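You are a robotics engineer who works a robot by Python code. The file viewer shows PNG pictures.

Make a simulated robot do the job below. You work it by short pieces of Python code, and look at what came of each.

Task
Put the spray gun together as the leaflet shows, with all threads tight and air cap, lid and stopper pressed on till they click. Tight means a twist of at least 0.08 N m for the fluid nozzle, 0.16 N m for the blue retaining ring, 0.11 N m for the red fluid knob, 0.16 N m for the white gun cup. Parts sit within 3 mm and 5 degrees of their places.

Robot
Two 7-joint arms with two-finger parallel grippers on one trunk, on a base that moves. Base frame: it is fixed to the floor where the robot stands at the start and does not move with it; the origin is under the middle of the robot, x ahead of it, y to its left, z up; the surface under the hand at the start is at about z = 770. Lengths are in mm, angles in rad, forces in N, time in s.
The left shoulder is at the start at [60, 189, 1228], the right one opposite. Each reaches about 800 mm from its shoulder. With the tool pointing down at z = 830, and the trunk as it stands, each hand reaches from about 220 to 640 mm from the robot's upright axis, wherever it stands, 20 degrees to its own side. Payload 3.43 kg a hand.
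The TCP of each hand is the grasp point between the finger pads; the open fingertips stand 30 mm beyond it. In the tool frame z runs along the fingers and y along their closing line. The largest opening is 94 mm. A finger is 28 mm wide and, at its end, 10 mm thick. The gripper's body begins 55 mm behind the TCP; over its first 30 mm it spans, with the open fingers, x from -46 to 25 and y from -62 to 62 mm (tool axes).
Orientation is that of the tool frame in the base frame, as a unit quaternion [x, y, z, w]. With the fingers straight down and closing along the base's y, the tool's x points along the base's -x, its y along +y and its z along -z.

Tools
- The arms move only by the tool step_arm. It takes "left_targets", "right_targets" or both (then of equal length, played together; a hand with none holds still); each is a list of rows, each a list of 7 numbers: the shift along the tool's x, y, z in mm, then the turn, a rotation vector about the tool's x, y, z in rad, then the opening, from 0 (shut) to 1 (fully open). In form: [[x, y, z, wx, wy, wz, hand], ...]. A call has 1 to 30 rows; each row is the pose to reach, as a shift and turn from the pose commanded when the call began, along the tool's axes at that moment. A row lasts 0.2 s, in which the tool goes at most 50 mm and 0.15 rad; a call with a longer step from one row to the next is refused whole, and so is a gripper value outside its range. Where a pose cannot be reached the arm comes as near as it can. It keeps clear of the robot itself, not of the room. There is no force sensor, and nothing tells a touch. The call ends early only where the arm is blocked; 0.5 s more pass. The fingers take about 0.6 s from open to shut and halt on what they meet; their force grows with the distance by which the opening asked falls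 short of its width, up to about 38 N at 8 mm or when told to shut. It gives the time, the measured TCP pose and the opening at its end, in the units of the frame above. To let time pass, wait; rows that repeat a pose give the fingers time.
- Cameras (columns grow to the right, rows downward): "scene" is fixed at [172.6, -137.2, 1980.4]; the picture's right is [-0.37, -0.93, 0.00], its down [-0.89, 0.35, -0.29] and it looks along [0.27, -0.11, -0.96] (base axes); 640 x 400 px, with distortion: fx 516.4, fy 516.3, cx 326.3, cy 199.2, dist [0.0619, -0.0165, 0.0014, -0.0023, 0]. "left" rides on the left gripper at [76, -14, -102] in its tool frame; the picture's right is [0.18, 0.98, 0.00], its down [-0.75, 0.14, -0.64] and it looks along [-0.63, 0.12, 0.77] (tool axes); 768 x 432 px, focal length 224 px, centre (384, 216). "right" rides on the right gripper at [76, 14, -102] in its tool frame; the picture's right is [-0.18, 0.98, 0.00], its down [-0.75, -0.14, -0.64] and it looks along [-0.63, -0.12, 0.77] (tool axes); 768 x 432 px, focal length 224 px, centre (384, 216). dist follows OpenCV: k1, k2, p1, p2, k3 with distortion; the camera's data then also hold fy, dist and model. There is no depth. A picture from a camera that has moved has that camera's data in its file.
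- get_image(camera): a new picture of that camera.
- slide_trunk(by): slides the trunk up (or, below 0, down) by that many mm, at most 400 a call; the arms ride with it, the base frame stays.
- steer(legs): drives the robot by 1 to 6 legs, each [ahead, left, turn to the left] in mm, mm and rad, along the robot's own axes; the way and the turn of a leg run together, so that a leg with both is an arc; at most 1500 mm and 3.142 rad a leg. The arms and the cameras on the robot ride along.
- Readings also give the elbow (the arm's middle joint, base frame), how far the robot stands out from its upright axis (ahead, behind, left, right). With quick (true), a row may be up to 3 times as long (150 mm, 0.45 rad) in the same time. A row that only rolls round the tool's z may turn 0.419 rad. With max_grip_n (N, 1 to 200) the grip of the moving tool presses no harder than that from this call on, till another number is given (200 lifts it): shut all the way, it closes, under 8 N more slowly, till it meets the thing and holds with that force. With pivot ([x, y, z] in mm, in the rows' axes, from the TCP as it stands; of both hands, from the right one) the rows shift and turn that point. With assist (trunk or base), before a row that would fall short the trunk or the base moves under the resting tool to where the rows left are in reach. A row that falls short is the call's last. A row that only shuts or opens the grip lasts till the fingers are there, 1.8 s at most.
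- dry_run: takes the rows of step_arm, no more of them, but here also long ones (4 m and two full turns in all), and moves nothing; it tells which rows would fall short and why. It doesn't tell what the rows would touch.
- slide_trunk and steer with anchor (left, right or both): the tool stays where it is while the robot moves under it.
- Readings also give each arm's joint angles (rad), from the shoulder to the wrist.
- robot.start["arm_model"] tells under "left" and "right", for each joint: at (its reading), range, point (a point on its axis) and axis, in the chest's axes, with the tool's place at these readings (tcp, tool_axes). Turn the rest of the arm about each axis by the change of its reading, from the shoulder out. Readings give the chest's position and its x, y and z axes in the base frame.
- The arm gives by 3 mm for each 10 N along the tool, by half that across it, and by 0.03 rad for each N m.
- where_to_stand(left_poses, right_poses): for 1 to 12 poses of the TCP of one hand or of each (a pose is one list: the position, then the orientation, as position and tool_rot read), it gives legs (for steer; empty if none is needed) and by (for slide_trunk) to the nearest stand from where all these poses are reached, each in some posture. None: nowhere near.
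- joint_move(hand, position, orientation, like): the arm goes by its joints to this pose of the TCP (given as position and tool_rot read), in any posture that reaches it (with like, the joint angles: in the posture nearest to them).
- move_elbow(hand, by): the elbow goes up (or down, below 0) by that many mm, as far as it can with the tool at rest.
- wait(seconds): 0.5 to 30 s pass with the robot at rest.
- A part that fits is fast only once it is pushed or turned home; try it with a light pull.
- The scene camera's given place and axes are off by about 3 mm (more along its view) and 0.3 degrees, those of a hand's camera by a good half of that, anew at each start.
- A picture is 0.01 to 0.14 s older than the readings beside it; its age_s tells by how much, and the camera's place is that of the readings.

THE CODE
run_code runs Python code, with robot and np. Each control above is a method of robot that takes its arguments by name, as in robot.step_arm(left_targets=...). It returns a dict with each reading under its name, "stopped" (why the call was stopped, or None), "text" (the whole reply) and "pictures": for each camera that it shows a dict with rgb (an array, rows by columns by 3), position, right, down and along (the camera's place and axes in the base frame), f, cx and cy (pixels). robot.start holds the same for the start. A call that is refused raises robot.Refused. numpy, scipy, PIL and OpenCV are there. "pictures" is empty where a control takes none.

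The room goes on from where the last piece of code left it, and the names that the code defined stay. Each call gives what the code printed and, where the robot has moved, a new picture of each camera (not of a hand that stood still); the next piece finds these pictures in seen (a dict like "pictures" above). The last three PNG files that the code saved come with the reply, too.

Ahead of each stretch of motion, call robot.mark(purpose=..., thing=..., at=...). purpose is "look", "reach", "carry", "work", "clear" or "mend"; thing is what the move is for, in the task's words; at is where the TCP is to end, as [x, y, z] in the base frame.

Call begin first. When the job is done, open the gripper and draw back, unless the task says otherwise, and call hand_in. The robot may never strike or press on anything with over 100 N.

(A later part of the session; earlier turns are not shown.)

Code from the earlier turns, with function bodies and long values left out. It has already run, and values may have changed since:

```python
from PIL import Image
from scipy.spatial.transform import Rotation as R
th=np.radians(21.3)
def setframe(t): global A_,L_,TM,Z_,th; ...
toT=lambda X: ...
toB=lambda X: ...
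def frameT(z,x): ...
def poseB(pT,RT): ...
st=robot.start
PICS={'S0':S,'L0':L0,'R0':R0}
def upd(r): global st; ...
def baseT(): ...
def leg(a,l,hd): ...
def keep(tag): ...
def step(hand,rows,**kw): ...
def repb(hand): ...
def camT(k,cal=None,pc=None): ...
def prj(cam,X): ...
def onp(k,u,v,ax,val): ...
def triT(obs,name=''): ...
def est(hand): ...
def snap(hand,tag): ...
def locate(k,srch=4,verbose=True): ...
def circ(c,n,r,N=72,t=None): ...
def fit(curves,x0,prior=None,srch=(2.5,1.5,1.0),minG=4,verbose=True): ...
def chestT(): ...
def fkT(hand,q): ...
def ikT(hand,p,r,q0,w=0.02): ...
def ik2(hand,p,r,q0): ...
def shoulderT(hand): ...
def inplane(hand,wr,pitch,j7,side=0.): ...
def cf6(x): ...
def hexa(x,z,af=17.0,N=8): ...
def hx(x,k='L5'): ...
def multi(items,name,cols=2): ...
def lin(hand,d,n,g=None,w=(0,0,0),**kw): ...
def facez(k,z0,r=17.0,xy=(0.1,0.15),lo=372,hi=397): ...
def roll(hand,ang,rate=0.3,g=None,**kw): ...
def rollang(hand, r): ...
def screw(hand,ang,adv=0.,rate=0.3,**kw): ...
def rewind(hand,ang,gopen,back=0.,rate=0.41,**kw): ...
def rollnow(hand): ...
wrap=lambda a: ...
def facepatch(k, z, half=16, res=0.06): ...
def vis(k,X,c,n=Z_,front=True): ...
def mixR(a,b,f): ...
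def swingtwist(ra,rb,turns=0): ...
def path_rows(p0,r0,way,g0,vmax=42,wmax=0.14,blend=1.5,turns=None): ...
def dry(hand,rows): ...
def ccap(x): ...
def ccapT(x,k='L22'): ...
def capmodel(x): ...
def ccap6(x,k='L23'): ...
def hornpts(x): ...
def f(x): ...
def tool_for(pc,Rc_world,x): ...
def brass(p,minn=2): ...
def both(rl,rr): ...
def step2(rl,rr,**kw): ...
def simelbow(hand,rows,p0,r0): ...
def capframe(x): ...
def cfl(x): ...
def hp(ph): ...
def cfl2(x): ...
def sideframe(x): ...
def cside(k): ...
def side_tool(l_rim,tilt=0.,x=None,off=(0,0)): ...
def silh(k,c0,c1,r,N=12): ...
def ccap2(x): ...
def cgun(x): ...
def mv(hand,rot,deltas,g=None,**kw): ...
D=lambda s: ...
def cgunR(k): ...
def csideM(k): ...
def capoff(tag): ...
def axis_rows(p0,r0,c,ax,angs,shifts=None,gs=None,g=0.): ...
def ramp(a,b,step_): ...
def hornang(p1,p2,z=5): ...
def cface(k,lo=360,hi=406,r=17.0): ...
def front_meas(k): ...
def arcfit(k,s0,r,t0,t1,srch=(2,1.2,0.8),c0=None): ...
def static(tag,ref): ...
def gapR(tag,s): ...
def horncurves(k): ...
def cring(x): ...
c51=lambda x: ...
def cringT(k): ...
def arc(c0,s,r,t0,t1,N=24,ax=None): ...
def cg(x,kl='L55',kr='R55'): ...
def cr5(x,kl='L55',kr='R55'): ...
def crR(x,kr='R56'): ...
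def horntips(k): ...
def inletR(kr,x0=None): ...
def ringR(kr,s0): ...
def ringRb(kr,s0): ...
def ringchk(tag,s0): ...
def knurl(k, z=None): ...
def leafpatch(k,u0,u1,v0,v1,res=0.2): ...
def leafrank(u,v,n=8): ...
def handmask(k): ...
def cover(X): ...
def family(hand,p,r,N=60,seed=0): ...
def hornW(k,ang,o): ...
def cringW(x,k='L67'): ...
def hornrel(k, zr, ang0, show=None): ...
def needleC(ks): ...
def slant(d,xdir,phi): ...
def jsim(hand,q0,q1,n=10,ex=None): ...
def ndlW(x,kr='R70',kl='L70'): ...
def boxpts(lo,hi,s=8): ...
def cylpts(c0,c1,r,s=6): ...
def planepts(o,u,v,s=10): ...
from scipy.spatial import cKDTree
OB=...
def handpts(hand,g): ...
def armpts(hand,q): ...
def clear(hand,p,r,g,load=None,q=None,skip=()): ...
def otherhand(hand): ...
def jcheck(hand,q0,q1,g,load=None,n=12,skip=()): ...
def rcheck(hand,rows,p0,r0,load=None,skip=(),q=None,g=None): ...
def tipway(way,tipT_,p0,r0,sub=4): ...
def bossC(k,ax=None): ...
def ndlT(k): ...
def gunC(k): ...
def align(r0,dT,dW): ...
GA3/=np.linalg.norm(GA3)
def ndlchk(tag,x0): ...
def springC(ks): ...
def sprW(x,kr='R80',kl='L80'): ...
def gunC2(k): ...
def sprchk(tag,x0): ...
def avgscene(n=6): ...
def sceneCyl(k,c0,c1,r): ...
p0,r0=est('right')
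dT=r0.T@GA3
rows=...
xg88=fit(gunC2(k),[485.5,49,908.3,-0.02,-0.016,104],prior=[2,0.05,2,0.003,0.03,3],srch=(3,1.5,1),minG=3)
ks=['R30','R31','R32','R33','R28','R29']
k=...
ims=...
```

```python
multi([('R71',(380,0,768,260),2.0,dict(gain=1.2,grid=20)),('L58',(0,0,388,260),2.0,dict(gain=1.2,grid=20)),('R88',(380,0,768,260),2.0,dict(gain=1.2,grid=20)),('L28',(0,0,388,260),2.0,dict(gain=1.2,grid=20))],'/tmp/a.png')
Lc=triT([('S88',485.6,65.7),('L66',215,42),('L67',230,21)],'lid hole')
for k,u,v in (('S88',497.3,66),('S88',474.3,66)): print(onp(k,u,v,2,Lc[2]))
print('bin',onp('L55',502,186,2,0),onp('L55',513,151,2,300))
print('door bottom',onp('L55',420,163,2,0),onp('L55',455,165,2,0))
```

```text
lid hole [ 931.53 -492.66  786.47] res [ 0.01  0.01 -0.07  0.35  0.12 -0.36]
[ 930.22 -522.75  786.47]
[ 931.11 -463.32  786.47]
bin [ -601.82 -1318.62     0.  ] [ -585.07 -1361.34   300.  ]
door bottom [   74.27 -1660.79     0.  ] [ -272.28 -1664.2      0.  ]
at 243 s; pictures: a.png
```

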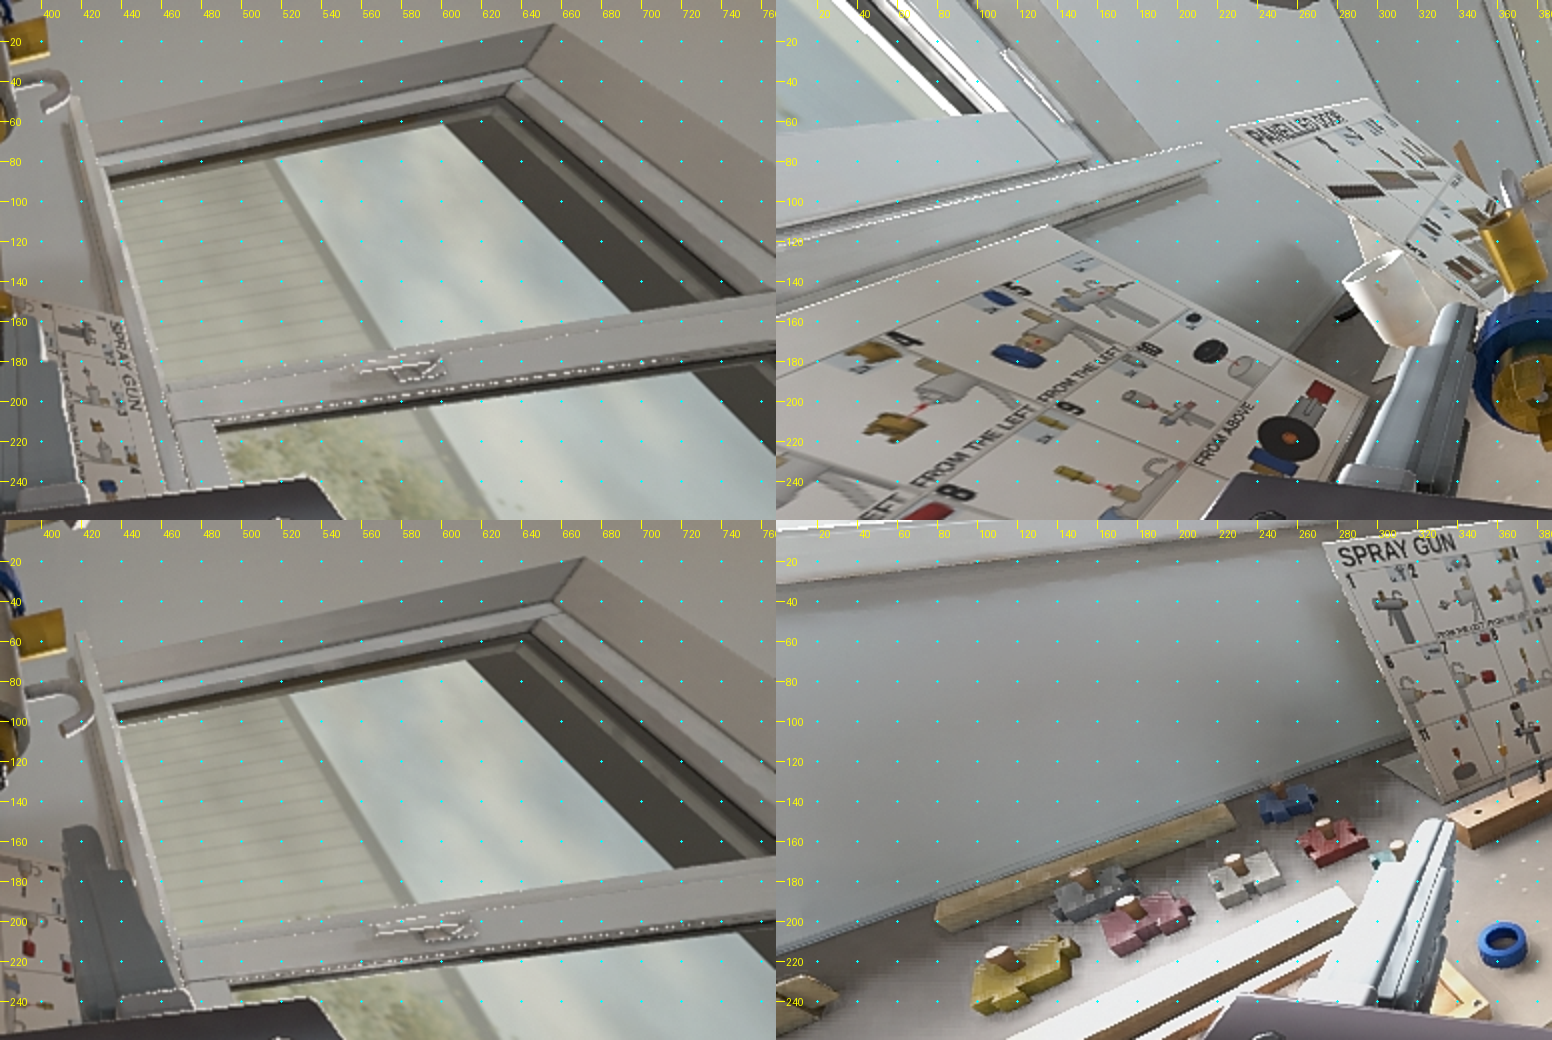

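```python
for a in (960,980,1000,1025):
    print(a,'end',onp('L58',212,71,0,a),onp('L58',221,79,0,a),'L58 edge',onp('L58',0,121,0,a),'L28 top',onp('L28',0,5,0,a),'L28 low',onp('L28',0,31,0,a),'R71',onp('R71',416,49,0,a),onp('R71',462,192,0,a))
print('wall foot',onp('L28',0,212,2,772),onp('L28',200,143,2,772),onp('S88',400,38,2,772))
print('under-sill strip end',onp('L58',214,95,0,1022))
sl=[]
for k in PICS:
    uv=prj(k,[990,-500,1090])[0]
    if k[0]!='S' and 10<uv[0]<758 and 5<uv[1]<425 and handmask(k)[int(uv[1]),int(uv[0])]: sl.append((k,np.round(uv).tolist(),np.round(camT(k)[0]).tolist()))
print(sl)
```

```text
960 end [ 960.   -476.22 1078.07] [ 960.   -488.8  1054.25] L58 edge [ 960.    -10.29 1081.55] L28 top [ 960.    688.38 1080.8 ] L28 low [ 960.    713.32 1052.67] R71 [ 960.   1062.23 1067.11] [ 960.    200.77 1086.94]
980 end [ 980.   -506.6  1081.98] [ 980.   -519.67 1057.22] L58 edge [ 980.    -22.25 1085.61] L28 top [ 980.    692.43 1081.25] L28 low [ 980.    718.03 1052.36] R71 [ 980.   1104.49 1072.02] [ 980.    213.61 1092.53]
1000 end [1000.   -536.97 1085.9 ] [1000.   -550.54 1060.19] L58 edge [1000.    -34.2  1089.66] L28 top [1000.    696.47 1081.7 ] L28 low [1000.    722.75 1052.06] R71 [1000.   1146.75 1076.92] [1000.    226.46 1098.11]
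1025 end [1025.   -574.93 1090.79] [1025.   -589.12 1063.91] L58 edge [1025.    -49.14 1094.72] L28 top [1025.    701.53 1082.27] L28 low [1025.    728.64 1051.68] R71 [1025.   1199.58 1083.06] [1025.    242.51 1105.09]
wall foot [1039.55  979.81  772.  ] [1052.86  576.61  772.  ] [1027.   -276.54  772.  ]
under-sill strip end [1022.   -497.4  1030.34]
[('L10', [570.0, 43.0], [516.0, 297.0, 839.0]), ('L12', [221.0, 97.0], [446.0, 296.0, 975.0]), ('L14', [221.0, 97.0], [444.0, 296.0, 975.0]), ('L15', [467.0, 181.0], [447.0, 295.0, 843.0]), ('L17', [216.0, 91.0], [450.0, 296.0, 977.0]), ('L23', [504.0, 146.0], [469.0, 330.0, 834.0]), ('L44', [261.0, 151.0], [423.0, 299.0, 956.0]), ('L45', [261.0, 150.0], [425.0, 300.0, 954.0]), ('L46', [502.0, 152.0], [468.0, 299.0, 833.0]), ('L47', [503.0, 150.0], [467.0, 296.0, 833.0]), ('L48', [503.0, 150.0], [469.0, 295.0, 836.0]), ('L49', [502.0, 151.0], [469.0, 298.0, 832.0]), ('L50', [501.0, 152.0], [468.0, 299.0, 832.0]), ('L58', [206.0, 70.0], [454.0, 292.0, 979.0])]
at 243 s; pictures: none, as the robot has not moved
```

```python
ks=['L58','L45','L17','L15','L49','L10']
it=[]
for k in ks:
    u,v=prj(k,[980,-500,1065])[0];it.append((k,(u-28,v-26,u+28,v+26),9,dict(gain=0.8,pts=prj(k,[[965,-485,1080],[965,-485,1054]]))))
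multi(it,'/tmp/a.png',cols=3)
```

```text
at 243 s; pictures: a.png
```

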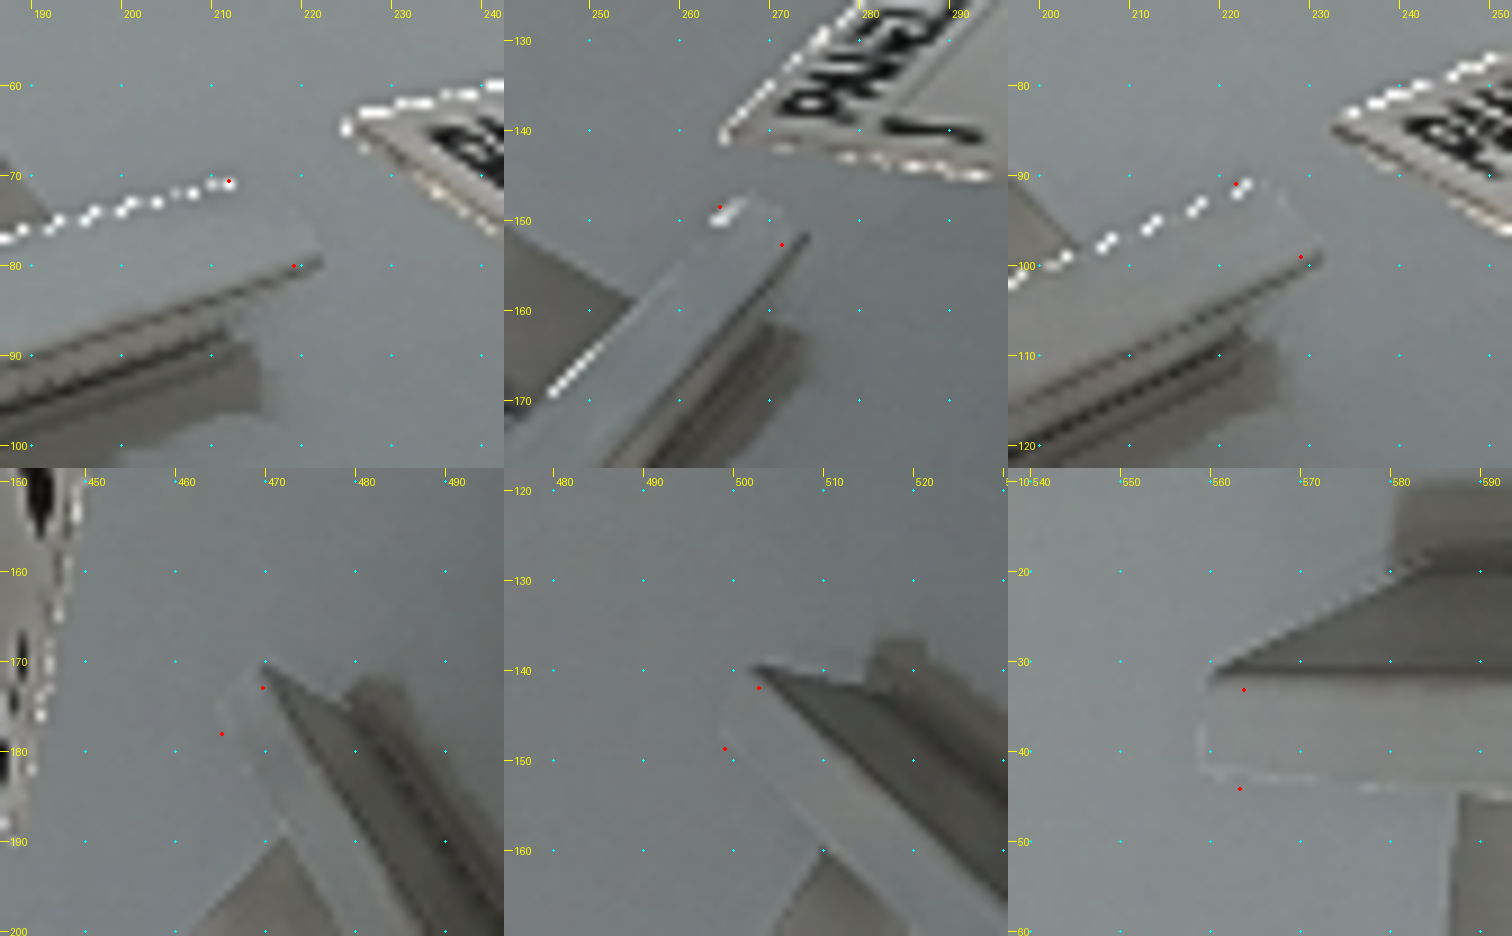

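```python
SC=triT([('L58',222.3,79.3),('L45',274.3,151.7),('L17',231.6,99),('L15',469.3,170.3),('L49',501.7,139.5),('L10',559.7,31.7)],'sill corner')
D1=triT([('L58',224.6,64),('L45',264.7,141),('L17',232.5,84.7),('S88',372,90.5)],'door leaflet top left')
print(onp('S88',579.5,84.5,2,D1[2]),onp('S88',367,198.5,2,773),onp('S88',541,194,2,773))
multi([('S88',(540,90,640,270),5,dict(gain=1.3,grid=20)),('R1',(0,100,260,360),3.4,dict(gain=1.6,grid=20))],'/tmp/a.png')
```

```text
sill corner [ 967.89 -505.06 1052.11] res [ 0.3   0.61 -0.64 -0.45  0.64 -0.44 -0.28  0.11 -0.12 -0.01  0.73  0.05]
door leaflet top left [ 728.31 -167.05 1036.12] res [ 0.48  1.12 -0.59 -0.96  0.17 -0.52 -0.49 -0.85]
[ 734.47 -587.94 1036.12] [ 576.18 -173.69  773.  ] [ 584.6  -597.36  773.  ]
at 243 s; pictures: a.png
```

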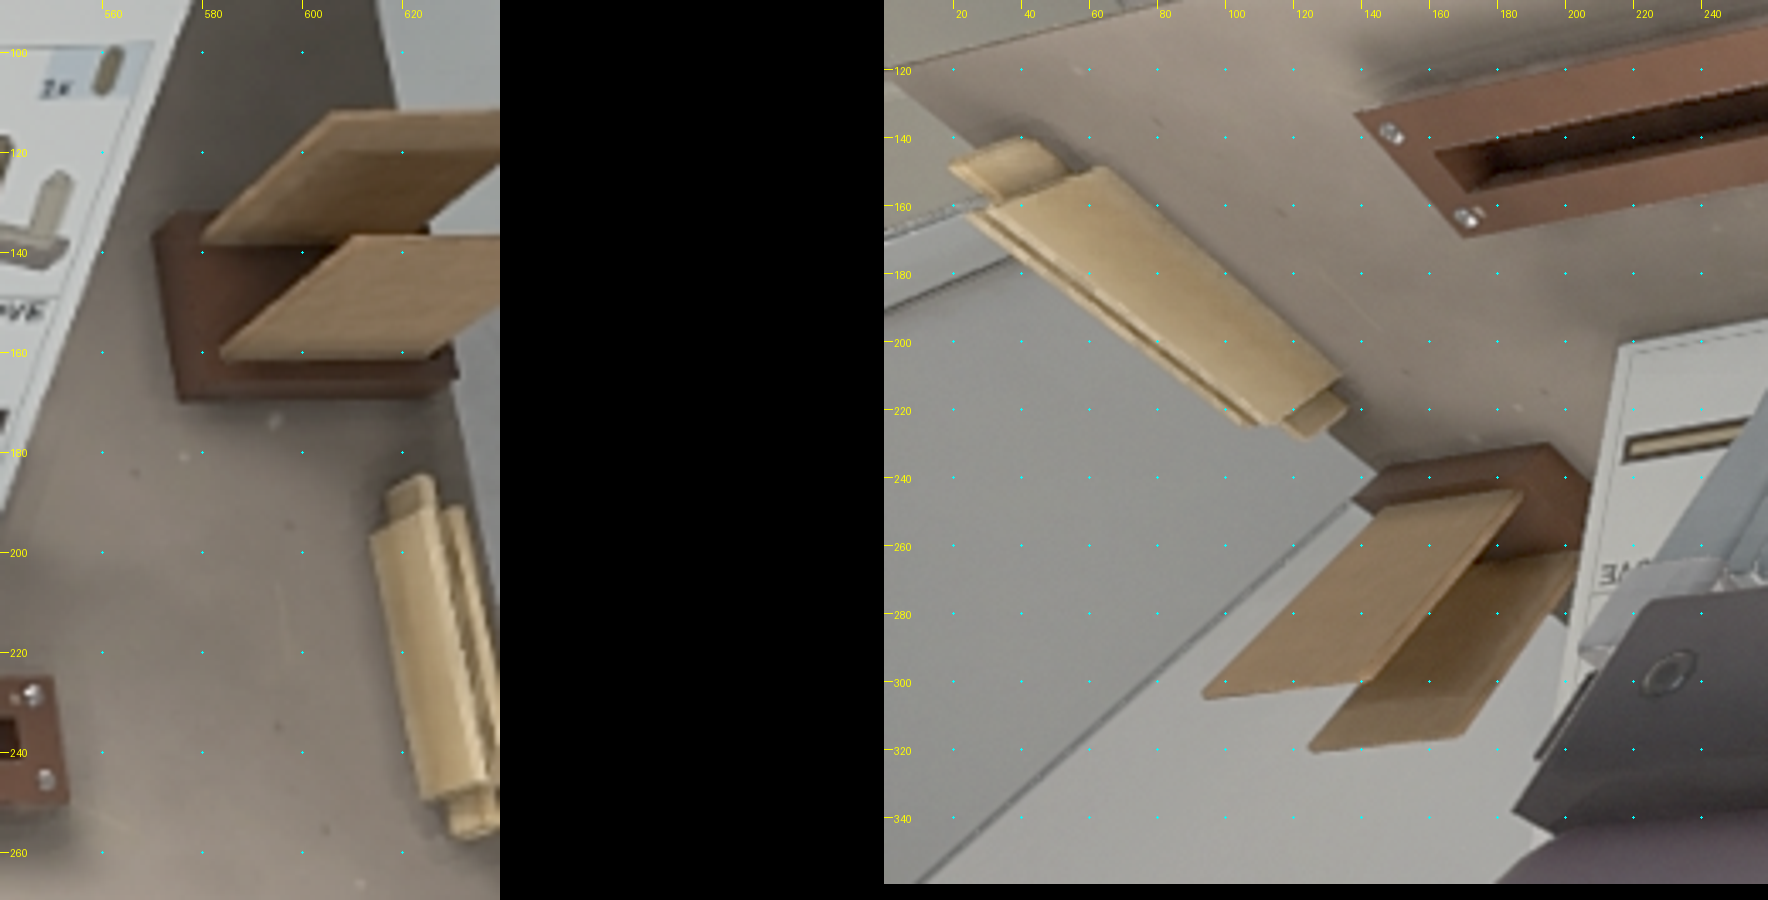

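```python
OB['sill']=boxpts([968,-505,1050],[1025,1080,1083],12)
OB['leafD']=np.vstack([planepts([578,-597,772],np.array([0,432,0]),np.array([155,0,265]),8),planepts([579,-597,774],np.array([0,440,0]),np.array([205,0,0]))])
OB['holder']=boxpts([655,-812,772],[790,-680,970],12);OB['wall']=planepts([1024,-1200,772],np.array([0,2300,0]),np.array([0,0,900]),20)
OB['boss']=np.vstack([cylpts([485.5,49,907.5],[485.5,64,907.5],8.5,3),cylpts([485.5,35,907.5],[485.5,49,907.5],4,3)]);OB.pop('spring')
TREE={k:cKDTree(v) for k,v in OB.items()}
CH=chestT();CHW=CH
def chestAt(a,l,hd,z=1227.): return np.array([a,l,z]),R.from_rotvec([0,0,hd]).as_matrix()
Fb=(385,-410,np.radians(-20));CH=chestAt(*Fb)
Lc=np.array([931.3,-492.8,786.5])
shL=fkT('left',np.zeros(7))[2][1];azL=np.arctan2(Lc[1]-shL[1],Lc[0]-shL[0]);print('shoulder',shL,'az',azL,np.linalg.norm((Lc-shL)[:2]))
uL=np.array([np.cos(azL),np.sin(azL),0])
RLr=frameT([0,0,-1],-uL);pLr=Lc-uL*80;pLr[2]=1135
qLr,e1,e2=ik2('left',pLr,RLr,np.array([0,0.3,0.3,1.6,0,0.6,0]));print('ready',pLr,qLr,e1,e2,clear('left',pLr,RLr,0.85,None,qLr))
for tl in (8,12,16):
    t=np.radians(tl);RLg=frameT(uL*np.sin(t)-Z_*np.cos(t),-uL);pLg=Lc+[0,0,-9]-RLg@[0,0,28.3]
    q,e1,e2=ik2('left',pLg,RLg,np.array([0,1,0.3,1.3,0,0.4,0]));print(tl,q,round(e1,1),clear('left',pLg,RLg,0.85,None,q,skip=('table',)),np.round(fkT('left',q)[2][[3,5]]).tolist())
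CH=CHW
otherhand('right');print('left');jcheck('left',np.array(st['left_joint angles']),qLr,0.62)
qRr=np.array([0.45,0.3,0.3,1.85,0,0.6,0.0]);pR,rR,_=fkT('right',qRr);print(pR,rR[:,2])
shR=shoulderT('right');uR=np.array([np.cos(-0.45),np.sin(-0.45),0]);RRr=frameT([0,0,-1],-uR);pRr=shR+uR*340;pRr[2]=1125
qRr,e1,e2=ik2('right',pRr,RRr,qRr);print(pRr,qRr,e1,e2)
otherhand('left');jcheck('right',np.array(st['right_joint angles']),qRr,0.4)
```

```text
shoulder [ 504.54 -251.75 1227.4 ] az -0.5141706891908249 490.13543174589046
ready [ 861.64 -453.45 1135.  ] [-0.17  0.35  0.3   1.6  -0.    0.89  0.  ] 0.004684956751608062 4.5591149109349004e-05 [(73, 'sill'), (92, 'wall'), (115, 'leafD')]
8 [-0.16  1.28  0.3   1.12 -0.    0.3   0.  ] 0.0 [(25, 'sill'), (34, 'wall'), (83, 'leafD')] [[775.0, -404.0, 1238.0], [903.0, -477.0, 1009.0]]
12 [-0.16  1.25  0.31  1.21 -0.    0.17  0.  ] 0.0 [(39, 'sill'), (39, 'wall'), (76, 'leafD')] [[774.0, -404.0, 1244.0], [889.0, -469.0, 1006.0]]
16 [-0.16  1.24  0.31  1.28 -0.01  0.03  0.01] 0.0 [(44, 'wall'), (52, 'sill'), (67, 'leafD')] [[774.0, -404.0, 1248.0], [875.0, -461.0, 1002.0]]
left
0.0 [483. 280. 908.] [(59, 'gun'), (75, 'table'), (113, 'rack')]
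0.08 [539. 283. 893.] [(53, 'gun'), (66, 'table'), (81, 'rack')]
0.17 [596. 295. 887.] [(43, 'rack'), (70, 'table'), (88, 'gun')]
0.25 [647. 313. 891.] [(42, 'rack'), (73, 'table'), (99, 'leafS')]
0.33 [690. 335. 905.] [(65, 'rack'), (85, 'table'), (89, 'leafS')]
0.42 [721. 357. 926.] [(77, 'leafS'), (101, 'rack'), (106, 'table')]
0.5 [738. 377. 953.] [(81, 'leafS'), (132, 'rack'), (132, 'table')]
0.58 [741. 390. 982.] [(95, 'leafS')]
0.67 [ 732.  395. 1011.] [(120, 'leafS')]
0.75 [ 711.  389. 1040.] []
0.83 [ 680.  373. 1069.] []
0.92 [ 643.  347. 1099.] []
1.0 [ 600.  313. 1132.] []
[ 545.94 -164.63 1097.85] [ 0.08 -0.04 -1.  ]
[ 505.22 -149.83 1125.  ] [0.46 0.18 0.3  1.92 0.   0.74 0.  ] 0.003016947602218122 6.047614247683236e-06
0.0 [478. -32. 910.] [(33, 'stile'), (38, 'boss'), (62, 'gun')]
0.08 [521. -57. 896.] [(30, 'stile'), (62, 'boss'), (74, 'jig')]
0.17 [560. -91. 891.] [(37, 'stile'), (40, 'cup'), (59, 'leafD')]
0.25 [ 591. -130.  895.] [(7, 'cup'), (25, 'leafD'), (39, 'stile')]
0.33 [ 612. -170.  908.] [(2, 'cup'), (3, 'leafD'), (75, 'rack')]
0.42 [ 623. -206.  929.] [(8, 'leafD'), (32, 'cup'), (108, 'rack')]
0.5 [ 623. -235.  955.] [(18, 'leafD'), (68, 'cup'), (139, 'rack')]
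0.58 [ 613. -252.  984.] [(38, 'leafD'), (101, 'cup')]
0.67 [ 596. -258. 1014.] [(66, 'leafD'), (127, 'cup')]
0.75 [ 574. -249. 1043.] [(99, 'leafD'), (149, 'cup')]
0.83 [ 551. -227. 1070.] [(134, 'leafD')]
0.92 [ 527. -194. 1097.] []
1.0 [ 505. -150. 1125.] []
at 243 s; pictures: none, as the robot has not moved
```

```python
for az,rad in ((0.8,330),(0.95,330),(0.9,290)):
    uR=np.array([np.cos(-az),np.sin(-az),0]);RRr=frameT([0,0,-1],-uR);pRr=shR+uR*rad;pRr[2]=1125
    qRr,e1,e2=ik2('right',pRr,RRr,np.array([az,0.2,0.3,1.9,0,0.7,0]));print(az,rad,pRr,qRr,round(e1,1))
    jcheck('right',np.array(st['right_joint angles']),qRr,0.4,n=8)
Fb=(365,-395,np.radians(-20));CH=chestAt(*Fb)
shL=fkT('left',np.zeros(7))[2][1];azL=np.arctan2(Lc[1]-shL[1],Lc[0]-shL[0]);print('shoulder',shL,'az',azL,np.linalg.norm((Lc-shL)[:2]))
uL=np.array([np.cos(azL),np.sin(azL),0]);t=np.radians(11);RLg=frameT(uL*np.sin(t)-Z_*np.cos(t),-uL);pLg=Lc+[0,0,-9]-RLg@[0,0,28.3]
TREE.pop('other')
q=np.array([0,1,0.3,1.3,0,0.4,0])
for dz,back in ((0,0),(30,3),(80,12),(130,25),(180,35),(230,42),(280,48),(325,50)):
    p=pLg+[0,0,dz]-uL*back;q,e1,e2=ik2('left',p,RLg,q);print(np.round(p),q,round(e1,1),clear('left',p,RLg,0.85,None,q,skip=('table',)))
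CH=CHW
```

```text
0.8 330 [ 428.99 -238.67 1125.  ] [0.81 0.15 0.3  1.96 0.   0.72 0.  ] 0.0
0.0 [478. -32. 910.] [(33, 'stile'), (38, 'boss'), (62, 'gun')]
0.12 [538. -88. 894.] [(43, 'stile'), (65, 'cup'), (73, 'leafD')]
0.25 [ 577. -163.  897.] [(22, 'cup'), (25, 'leafD'), (61, 'stile')]
0.38 [ 589. -239.  920.] [(33, 'leafD'), (74, 'cup'), (108, 'table')]
0.5 [ 573. -301.  958.] [(59, 'leafD'), (133, 'jig'), (145, 'cup')]
0.62 [ 537. -334. 1002.] [(109, 'leafD')]
0.75 [ 493. -332. 1045.] []
0.88 [ 454. -298. 1085.] []
1.0 [ 429. -239. 1125.] []
0.95 330 [ 391.03 -270.37 1125.  ] [0.96 0.15 0.3  1.96 0.   0.72 0.  ] 0.0
0.0 [478. -32. 910.] [(33, 'stile'), (38, 'boss'), (62, 'gun')]
0.12 [536. -94. 894.] [(42, 'stile'), (64, 'cup'), (73, 'jig')]
0.25 [ 571. -177.  897.] [(31, 'leafD'), (34, 'cup'), (71, 'jig')]
0.38 [ 575. -261.  920.] [(44, 'leafD'), (99, 'cup'), (104, 'jig')]
0.5 [ 550. -328.  958.] [(78, 'leafD'), (123, 'jig')]
0.62 [ 505. -364. 1002.] [(137, 'leafD')]
0.75 [ 454. -363. 1045.] []
0.88 [ 413. -329. 1085.] []
1.0 [ 391. -270. 1125.] []
0.9 290 [ 379.34 -229.11 1125.  ] [0.91 0.05 0.3  2.12 0.   0.67 0.  ] 0.0
0.0 [478. -32. 910.] [(33, 'stile'), (38, 'boss'), (62, 'gun')]
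0.12 [535. -90. 899.] [(48, 'stile'), (66, 'cup'), (79, 'jig')]
0.25 [ 570. -166.  906.] [(33, 'cup'), (36, 'leafD'), (69, 'stile')]
0.38 [ 574. -242.  931.] [(51, 'leafD'), (85, 'cup'), (111, 'jig')]
0.5 [ 550. -303.  969.] [(85, 'leafD'), (133, 'jig')]
0.62 [ 505. -333. 1011.] [(142, 'leafD')]
0.75 [ 453. -329. 1053.] []
0.88 [ 408. -291. 1090.] []
1.0 [ 379. -229. 1125.] []
shoulder [ 484.54 -236.75 1227.4 ] az -0.5204321877620788 514.9367379093857
[ 927. -490.  805.] [-0.17  1.31  0.3   1.04 -0.    0.31  0.  ] 0.0 [(35, 'sill'), (37, 'wall'), (67, 'leafD')]
[ 924. -489.  835.] [-0.17  1.21  0.3   1.14 -0.    0.3   0.  ] 0.0 [(34, 'sill'), (40, 'wall'), (82, 'leafD')]
[ 916. -484.  885.] [-0.17  1.05  0.3   1.3  -0.    0.3   0.  ] 0.0 [(24, 'sill'), (47, 'wall'), (64, 'leafD')]
[ 905. -478.  935.] [-0.17  0.89  0.3   1.44 -0.    0.32  0.  ] 0.0 [(11, 'sill'), (44, 'leafD'), (59, 'wall')]
[ 896. -473.  985.] [-0.17  0.74  0.3   1.54 -0.    0.38  0.  ] 0.0 [(11, 'sill'), (43, 'leafD'), (68, 'wall')]
[ 890. -469. 1035.] [-0.17  0.6   0.3   1.58 -0.    0.46  0.  ] 0.0 [(23, 'sill'), (69, 'leafD'), (73, 'wall')]
[ 885. -466. 1085.] [-0.17  0.48  0.29  1.6  -0.    0.58  0.  ] 0.0 [(42, 'sill'), (78, 'wall'), (113, 'leafD')]
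[ 883. -465. 1130.] [-0.17  0.4   0.29  1.57 -0.    0.7   0.  ] 0.0 [(48, 'sill'), (80, 'wall'), (134, 'leafD')]
at 243 s; pictures: none, as the robot has not moved
```

```python
CH=chestAt(*Fb)
t=np.radians(5);RLr=frameT([np.sin(t),0,-np.cos(t)],[-1,0,0]);pLr=np.array([868,-478,1135.])
qLr,e1,e2=ik2('left',pLr,RLr,np.array([-0.17,0.4,0.3,1.57,0,0.7,0]));print(qLr,e1,e2,clear('left',pLr,RLr,0.85,None,qLr))
CH=CHW;pW,rW,_=fkT('left',qLr);print(pW)
otherhand('right');jcheck('left',np.array(st['left_joint angles']),qLr,0.62,n=8)
az,rad=0.9,290
uR=np.array([np.cos(-az),np.sin(-az),0]);RRr=frameT([0,0,-1],-uR);pRr=shR+uR*rad;pRr[2]=1125
qRr,e1,e2=ik2('right',pRr,RRr,np.array([az,0.2,0.3,1.9,0,0.7,0]))
robot.mark(purpose='clear',thing='spray gun',at=list(toB(pRr)))
P=poseB(pRr,RRr);r=upd(robot.joint_move(hand='right',position=P[:3],orientation=P[3:],like=[float(x) for x in qRr]));repb('right')
```

```text
[-0.23  0.43  0.3   1.46 -0.06  0.88  0.62] 0.007932385448719976 0.00011814997037647325 [(87, 'sill'), (115, 'wall'), (141, 'leafD')]
[ 638.5   285.28 1131.9 ]
0.0 [483. 280. 908.] [(59, 'gun'), (75, 'table'), (113, 'rack')]
0.12 [568. 285. 886.] [(56, 'rack'), (62, 'table'), (63, 'gun')]
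0.25 [650. 305. 887.] [(37, 'rack'), (67, 'table'), (95, 'leafS')]
0.38 [714. 333. 911.] [(73, 'rack'), (74, 'leafS'), (89, 'table')]
0.5 [752. 357. 950.] [(59, 'leafS'), (123, 'rack'), (129, 'table')]
0.62 [760. 369. 995.] [(82, 'leafS')]
0.75 [ 741.  362. 1040.] [(124, 'leafS')]
0.88 [ 698.  333. 1084.] []
1.0 [ 638.  285. 1132.] []
right T [ 379.22 -228.28 1126.24] rd [ 379.21 -228.35 1126.1 ] z [0.0009, -0.003, -1.0] x [-0.6214, 0.7835, -0.0029] w 38.0 q [0.908, 0.18, 0.047, 2.272, -0.003, 0.637, 0.009] t 246.3
at 246 s; pictures: scene, right
```

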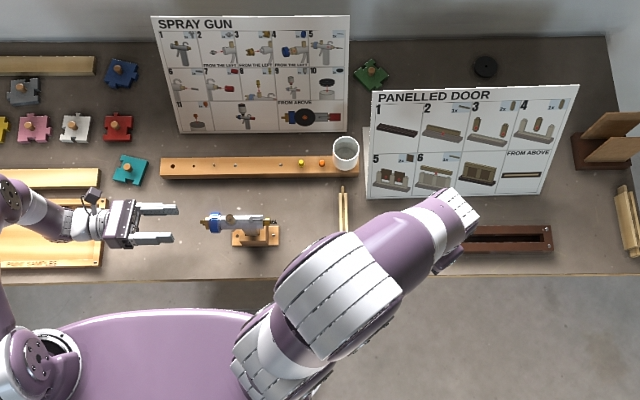

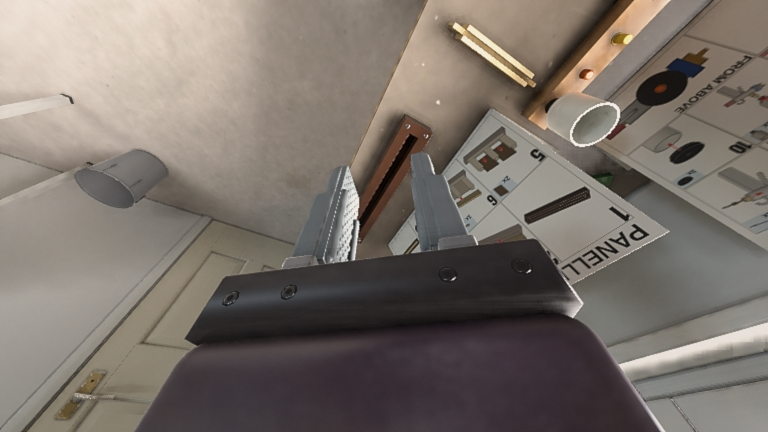

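```python
keep('89')
CH=chestAt(*Fb)
t=np.radians(8);RLr=frameT([np.sin(t),0,-np.cos(t)],[-1,0,0]);pLr=np.array([868,-478,1135.])
qLr,e1,e2=ik2('left',pLr,RLr,np.array([-0.17,0.4,0.3,1.57,0,0.7,0]));print(qLr,e1,e2)
CH=CHW;pW,rW,_=fkT('left',qLr)
robot.mark(purpose='reach',thing='black lid',at=list(toB(Lc+[0,0,18])))
P=poseB(pW,rW);r=upd(robot.joint_move(hand='left',position=P[:3],orientation=P[3:],like=[float(x) for x in qLr]));repb('left')
k=snap('left','90');locate(k)
print(leg(Fb[0]-5,Fb[1]+4,Fb[2]),st['stands out'])
```

```text
[-0.25  0.41  0.3   1.51 -0.11  0.82  0.67] 0.007871763167120903 0.00013565382525501698
left T [ 638.93  284.99 1133.92] rd [ 637.65  285.67 1131.5 ] z [0.1239, 0.051, -0.991] x [-0.9292, -0.3444, -0.1339] w 58.3 q [-0.244, 0.379, 0.349, 1.475, -0.108, 0.829, 0.658] t 250.5
L90 n 11 ok 9 med 0.19 cor [-0.36  0.55 -1.  ] [ 1.22 -1.72  0.01] tool [ 638.73  285.65 1133.11] [0.1257, 0.0522, -0.9907]
[322.8126561664215, -536.7363279186038, -0.3618396640656808] [544.0, 264.0, 267.0, 473.0]
at 251 s; pictures: scene, left
```

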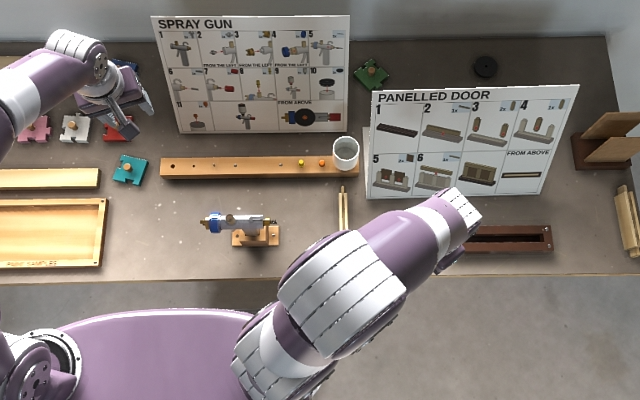

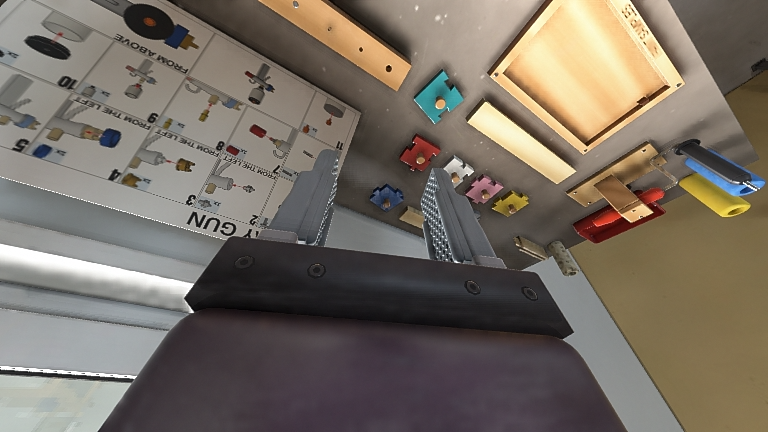

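```python
multi([('L90',(490,110,768,300),5.5,dict(gain=1.6,grid=0))],'/tmp/a.png')
```

```text
at 251 s; pictures: a.png
```

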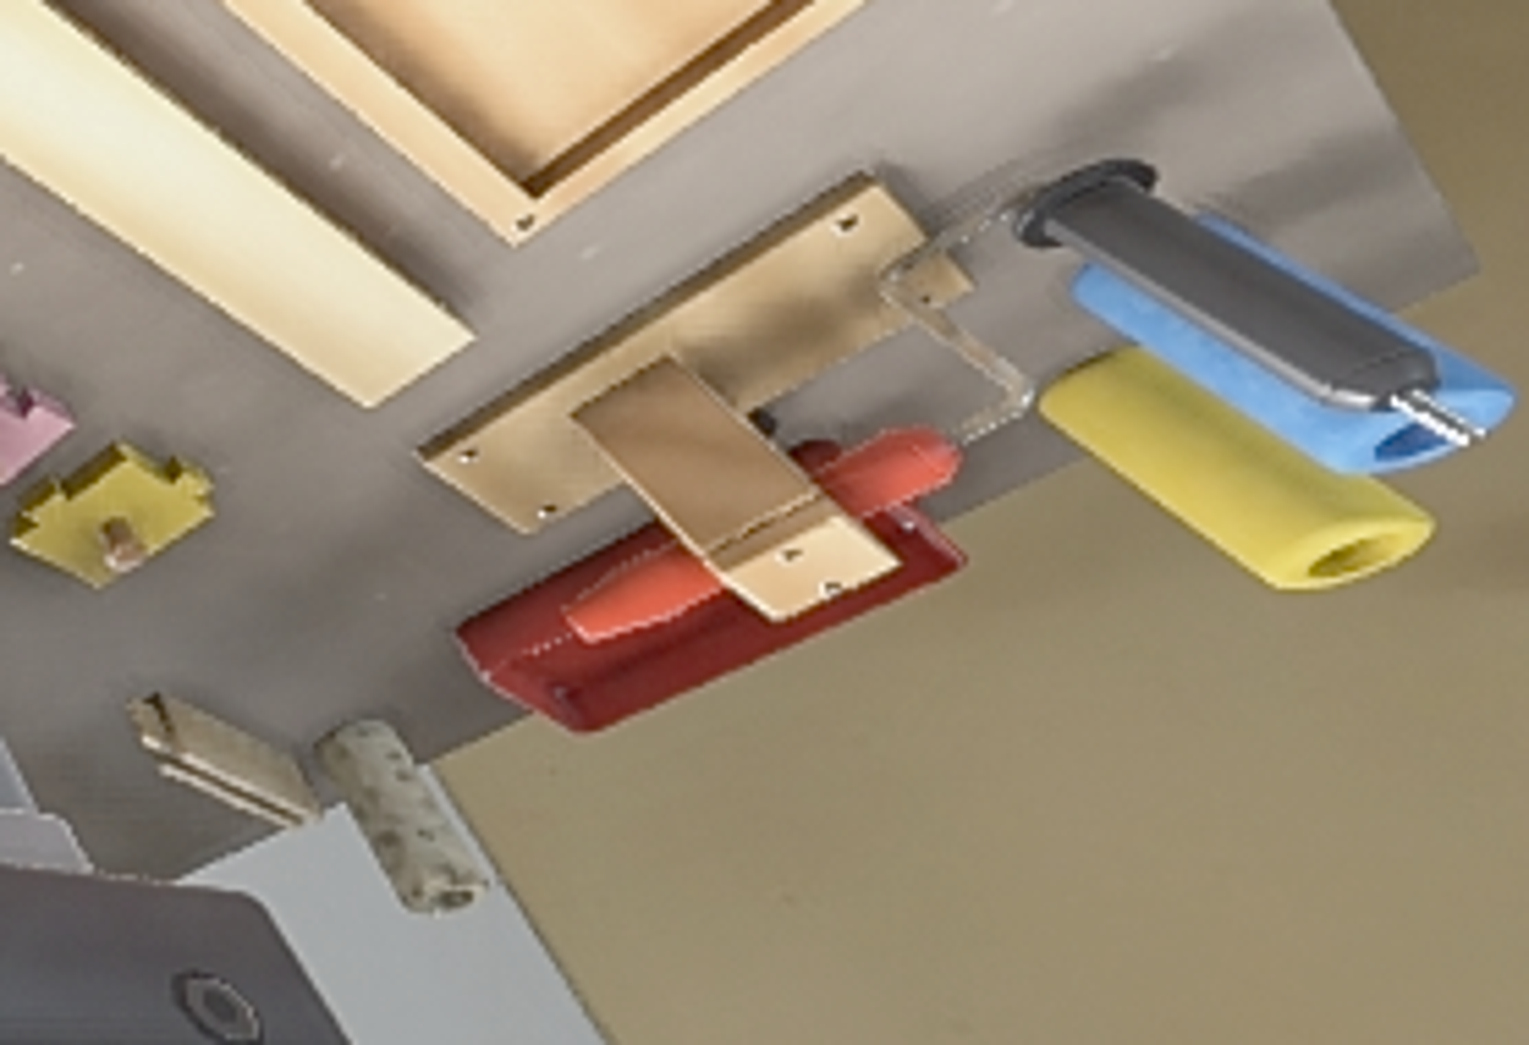

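```python
robot.mark(purpose='reach',thing='black lid',at=list(toB(Lc+[0,0,18])))
r=upd(robot.steer(legs=[leg(Fb[0]-5,Fb[1]+4,Fb[2])]))
CH=chestT();print(baseT(),CH[0],np.degrees(np.arctan2(CH[1][1,0],CH[1][0,0])));repb('left');repb('right')
k=snap('left','91');snap('right','91')
Image.fromarray(np.clip(255*(PICS[k]['rgb']/255.)**(1/1.4),0,255).astype(np.uint8)).resize((1536,864),Image.BICUBIC).save('/tmp/a.png')
```

```text
(array([ 352.37, -398.84]), np.float64(-0.35022618633318514)) [ 351.12 -401.46 1224.9 ] -20.211541005003095
left T [ 855.37 -486.75 1133.16] rd [ 855.19 -485.57 1132.4 ] z [0.1342, 0.0048, -0.9909] x [-0.9909, 0.0102, -0.1342] w 58.3 q [-0.244, 0.38, 0.349, 1.475, -0.108, 0.829, 0.658] t 254.5
right T [ 429.76 -876.09 1124.48] rd [ 429.65 -875.1  1124.2 ] z [-0.0007, 0.0028, -1.0] x [-0.3023, 0.9532, 0.0029] w 38.0 q [0.909, 0.187, 0.049, 2.267, 0.002, 0.637, 0.002] t 254.5
at 254 s; pictures: scene, right, left, a.png
```

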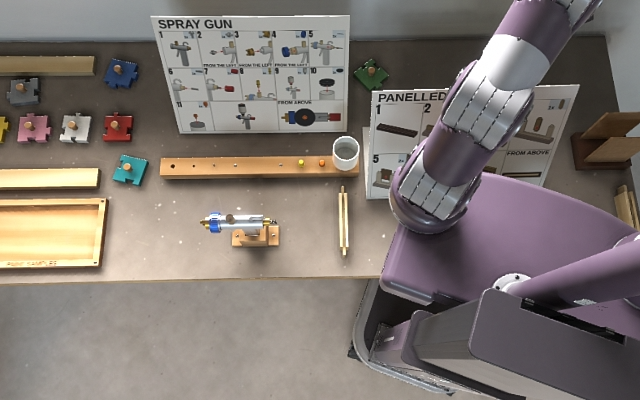

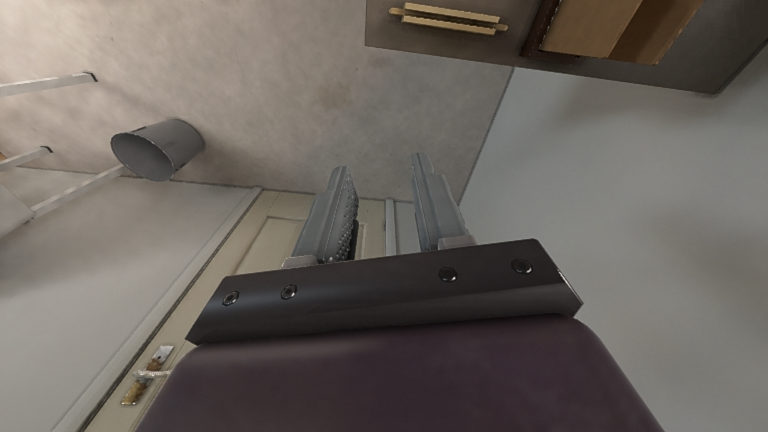

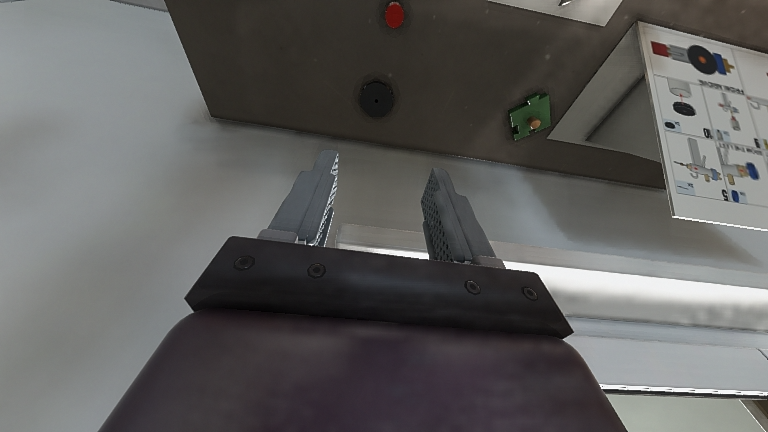

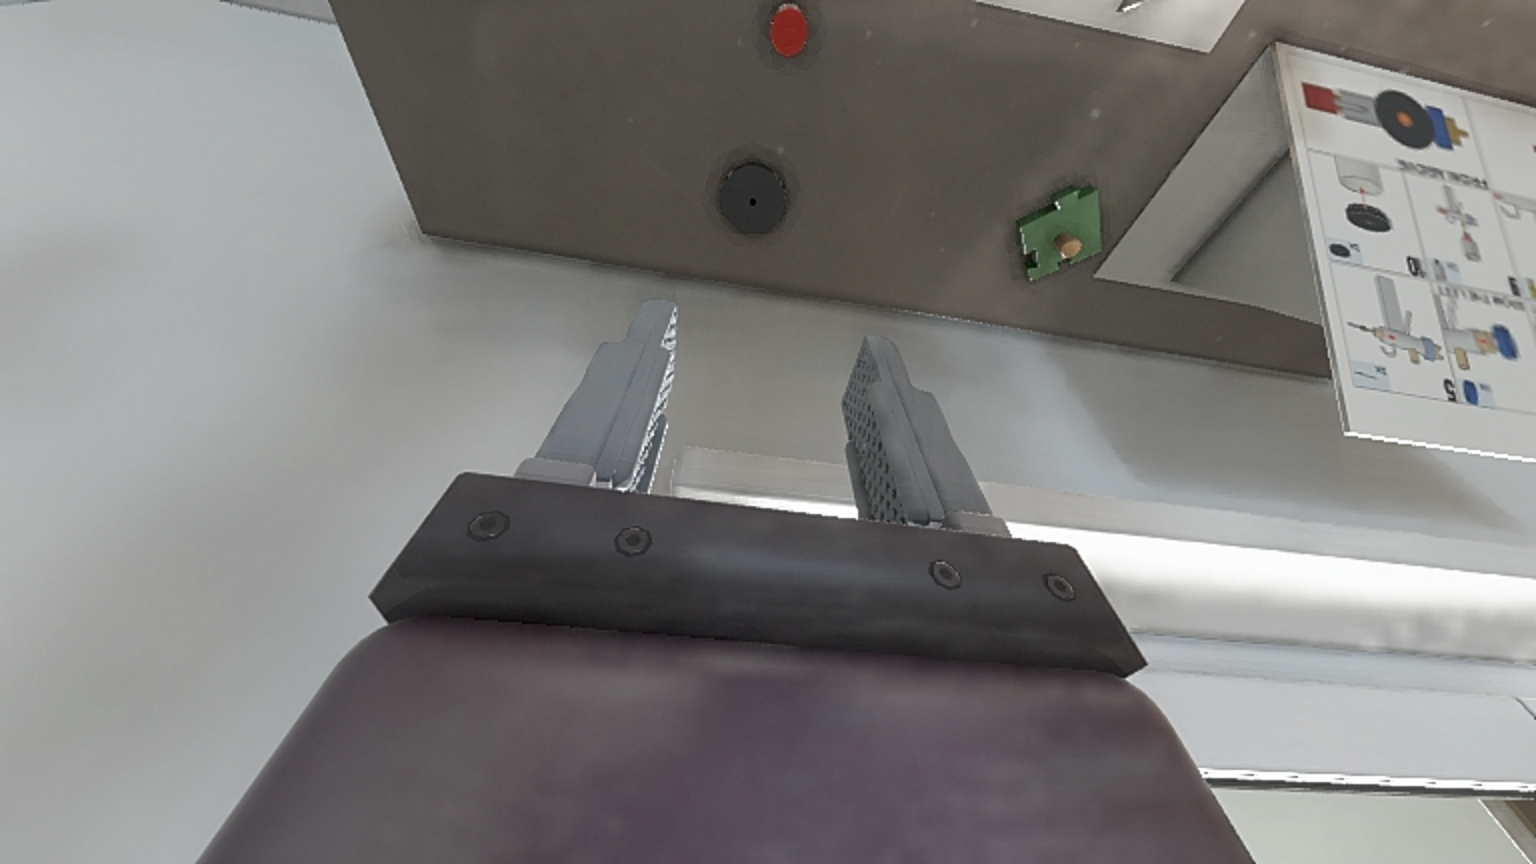

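```python
locate('L91')
print('lid hole',onp('L91',376,100.5,2,786.5),Lc)
print('sill corner',onp('L91',337,225,2,1082),'foot',onp('L91',488,0,2,774),onp('L91',603,26,2,774))
def lidC(ks):
    def c(x):
        o=np.array(x[:3]);out=[]
        for k in ks:
            X=circ(o,Z_,x[3],60);out+=[(k,None,X,vis(k,X,o,Z_,False) if k[0]=='S' else np.ones(60,bool)),(k,None,circ(o,Z_,x[4],16))]
        return out
    return c
multi([('L91',(352,72,402,124),14,dict(gain=2.2,pts=prj('L91',circ(Lc,Z_,29.7,24)))),('L91',(375,0,415,40),18,dict(gain=1.8,grid=5))],'/tmp/a.png')
for z in (800,805,810): print(onp('L91',394.5,17,2,z),np.linalg.norm(onp('L91',385.5,16,2,z)-onp('L91',403.5,18,2,z)))
```

```text
L91 no specks
lid hole [ 931.22 -492.59  786.5 ] [ 931.3 -492.8  786.5]
sill corner [ 941.92 -517.83 1082.  ] foot [ 771.26 -354.18  774.  ] [ 767.44 -168.19  774.  ]
[ 810.1  -483.66  800.  ] 25.698963305977458
[ 809.59 -483.85  805.  ] 25.395004656756708
[ 809.08 -484.04  810.  ] 25.091046007535898
at 254 s; pictures: a.png
```

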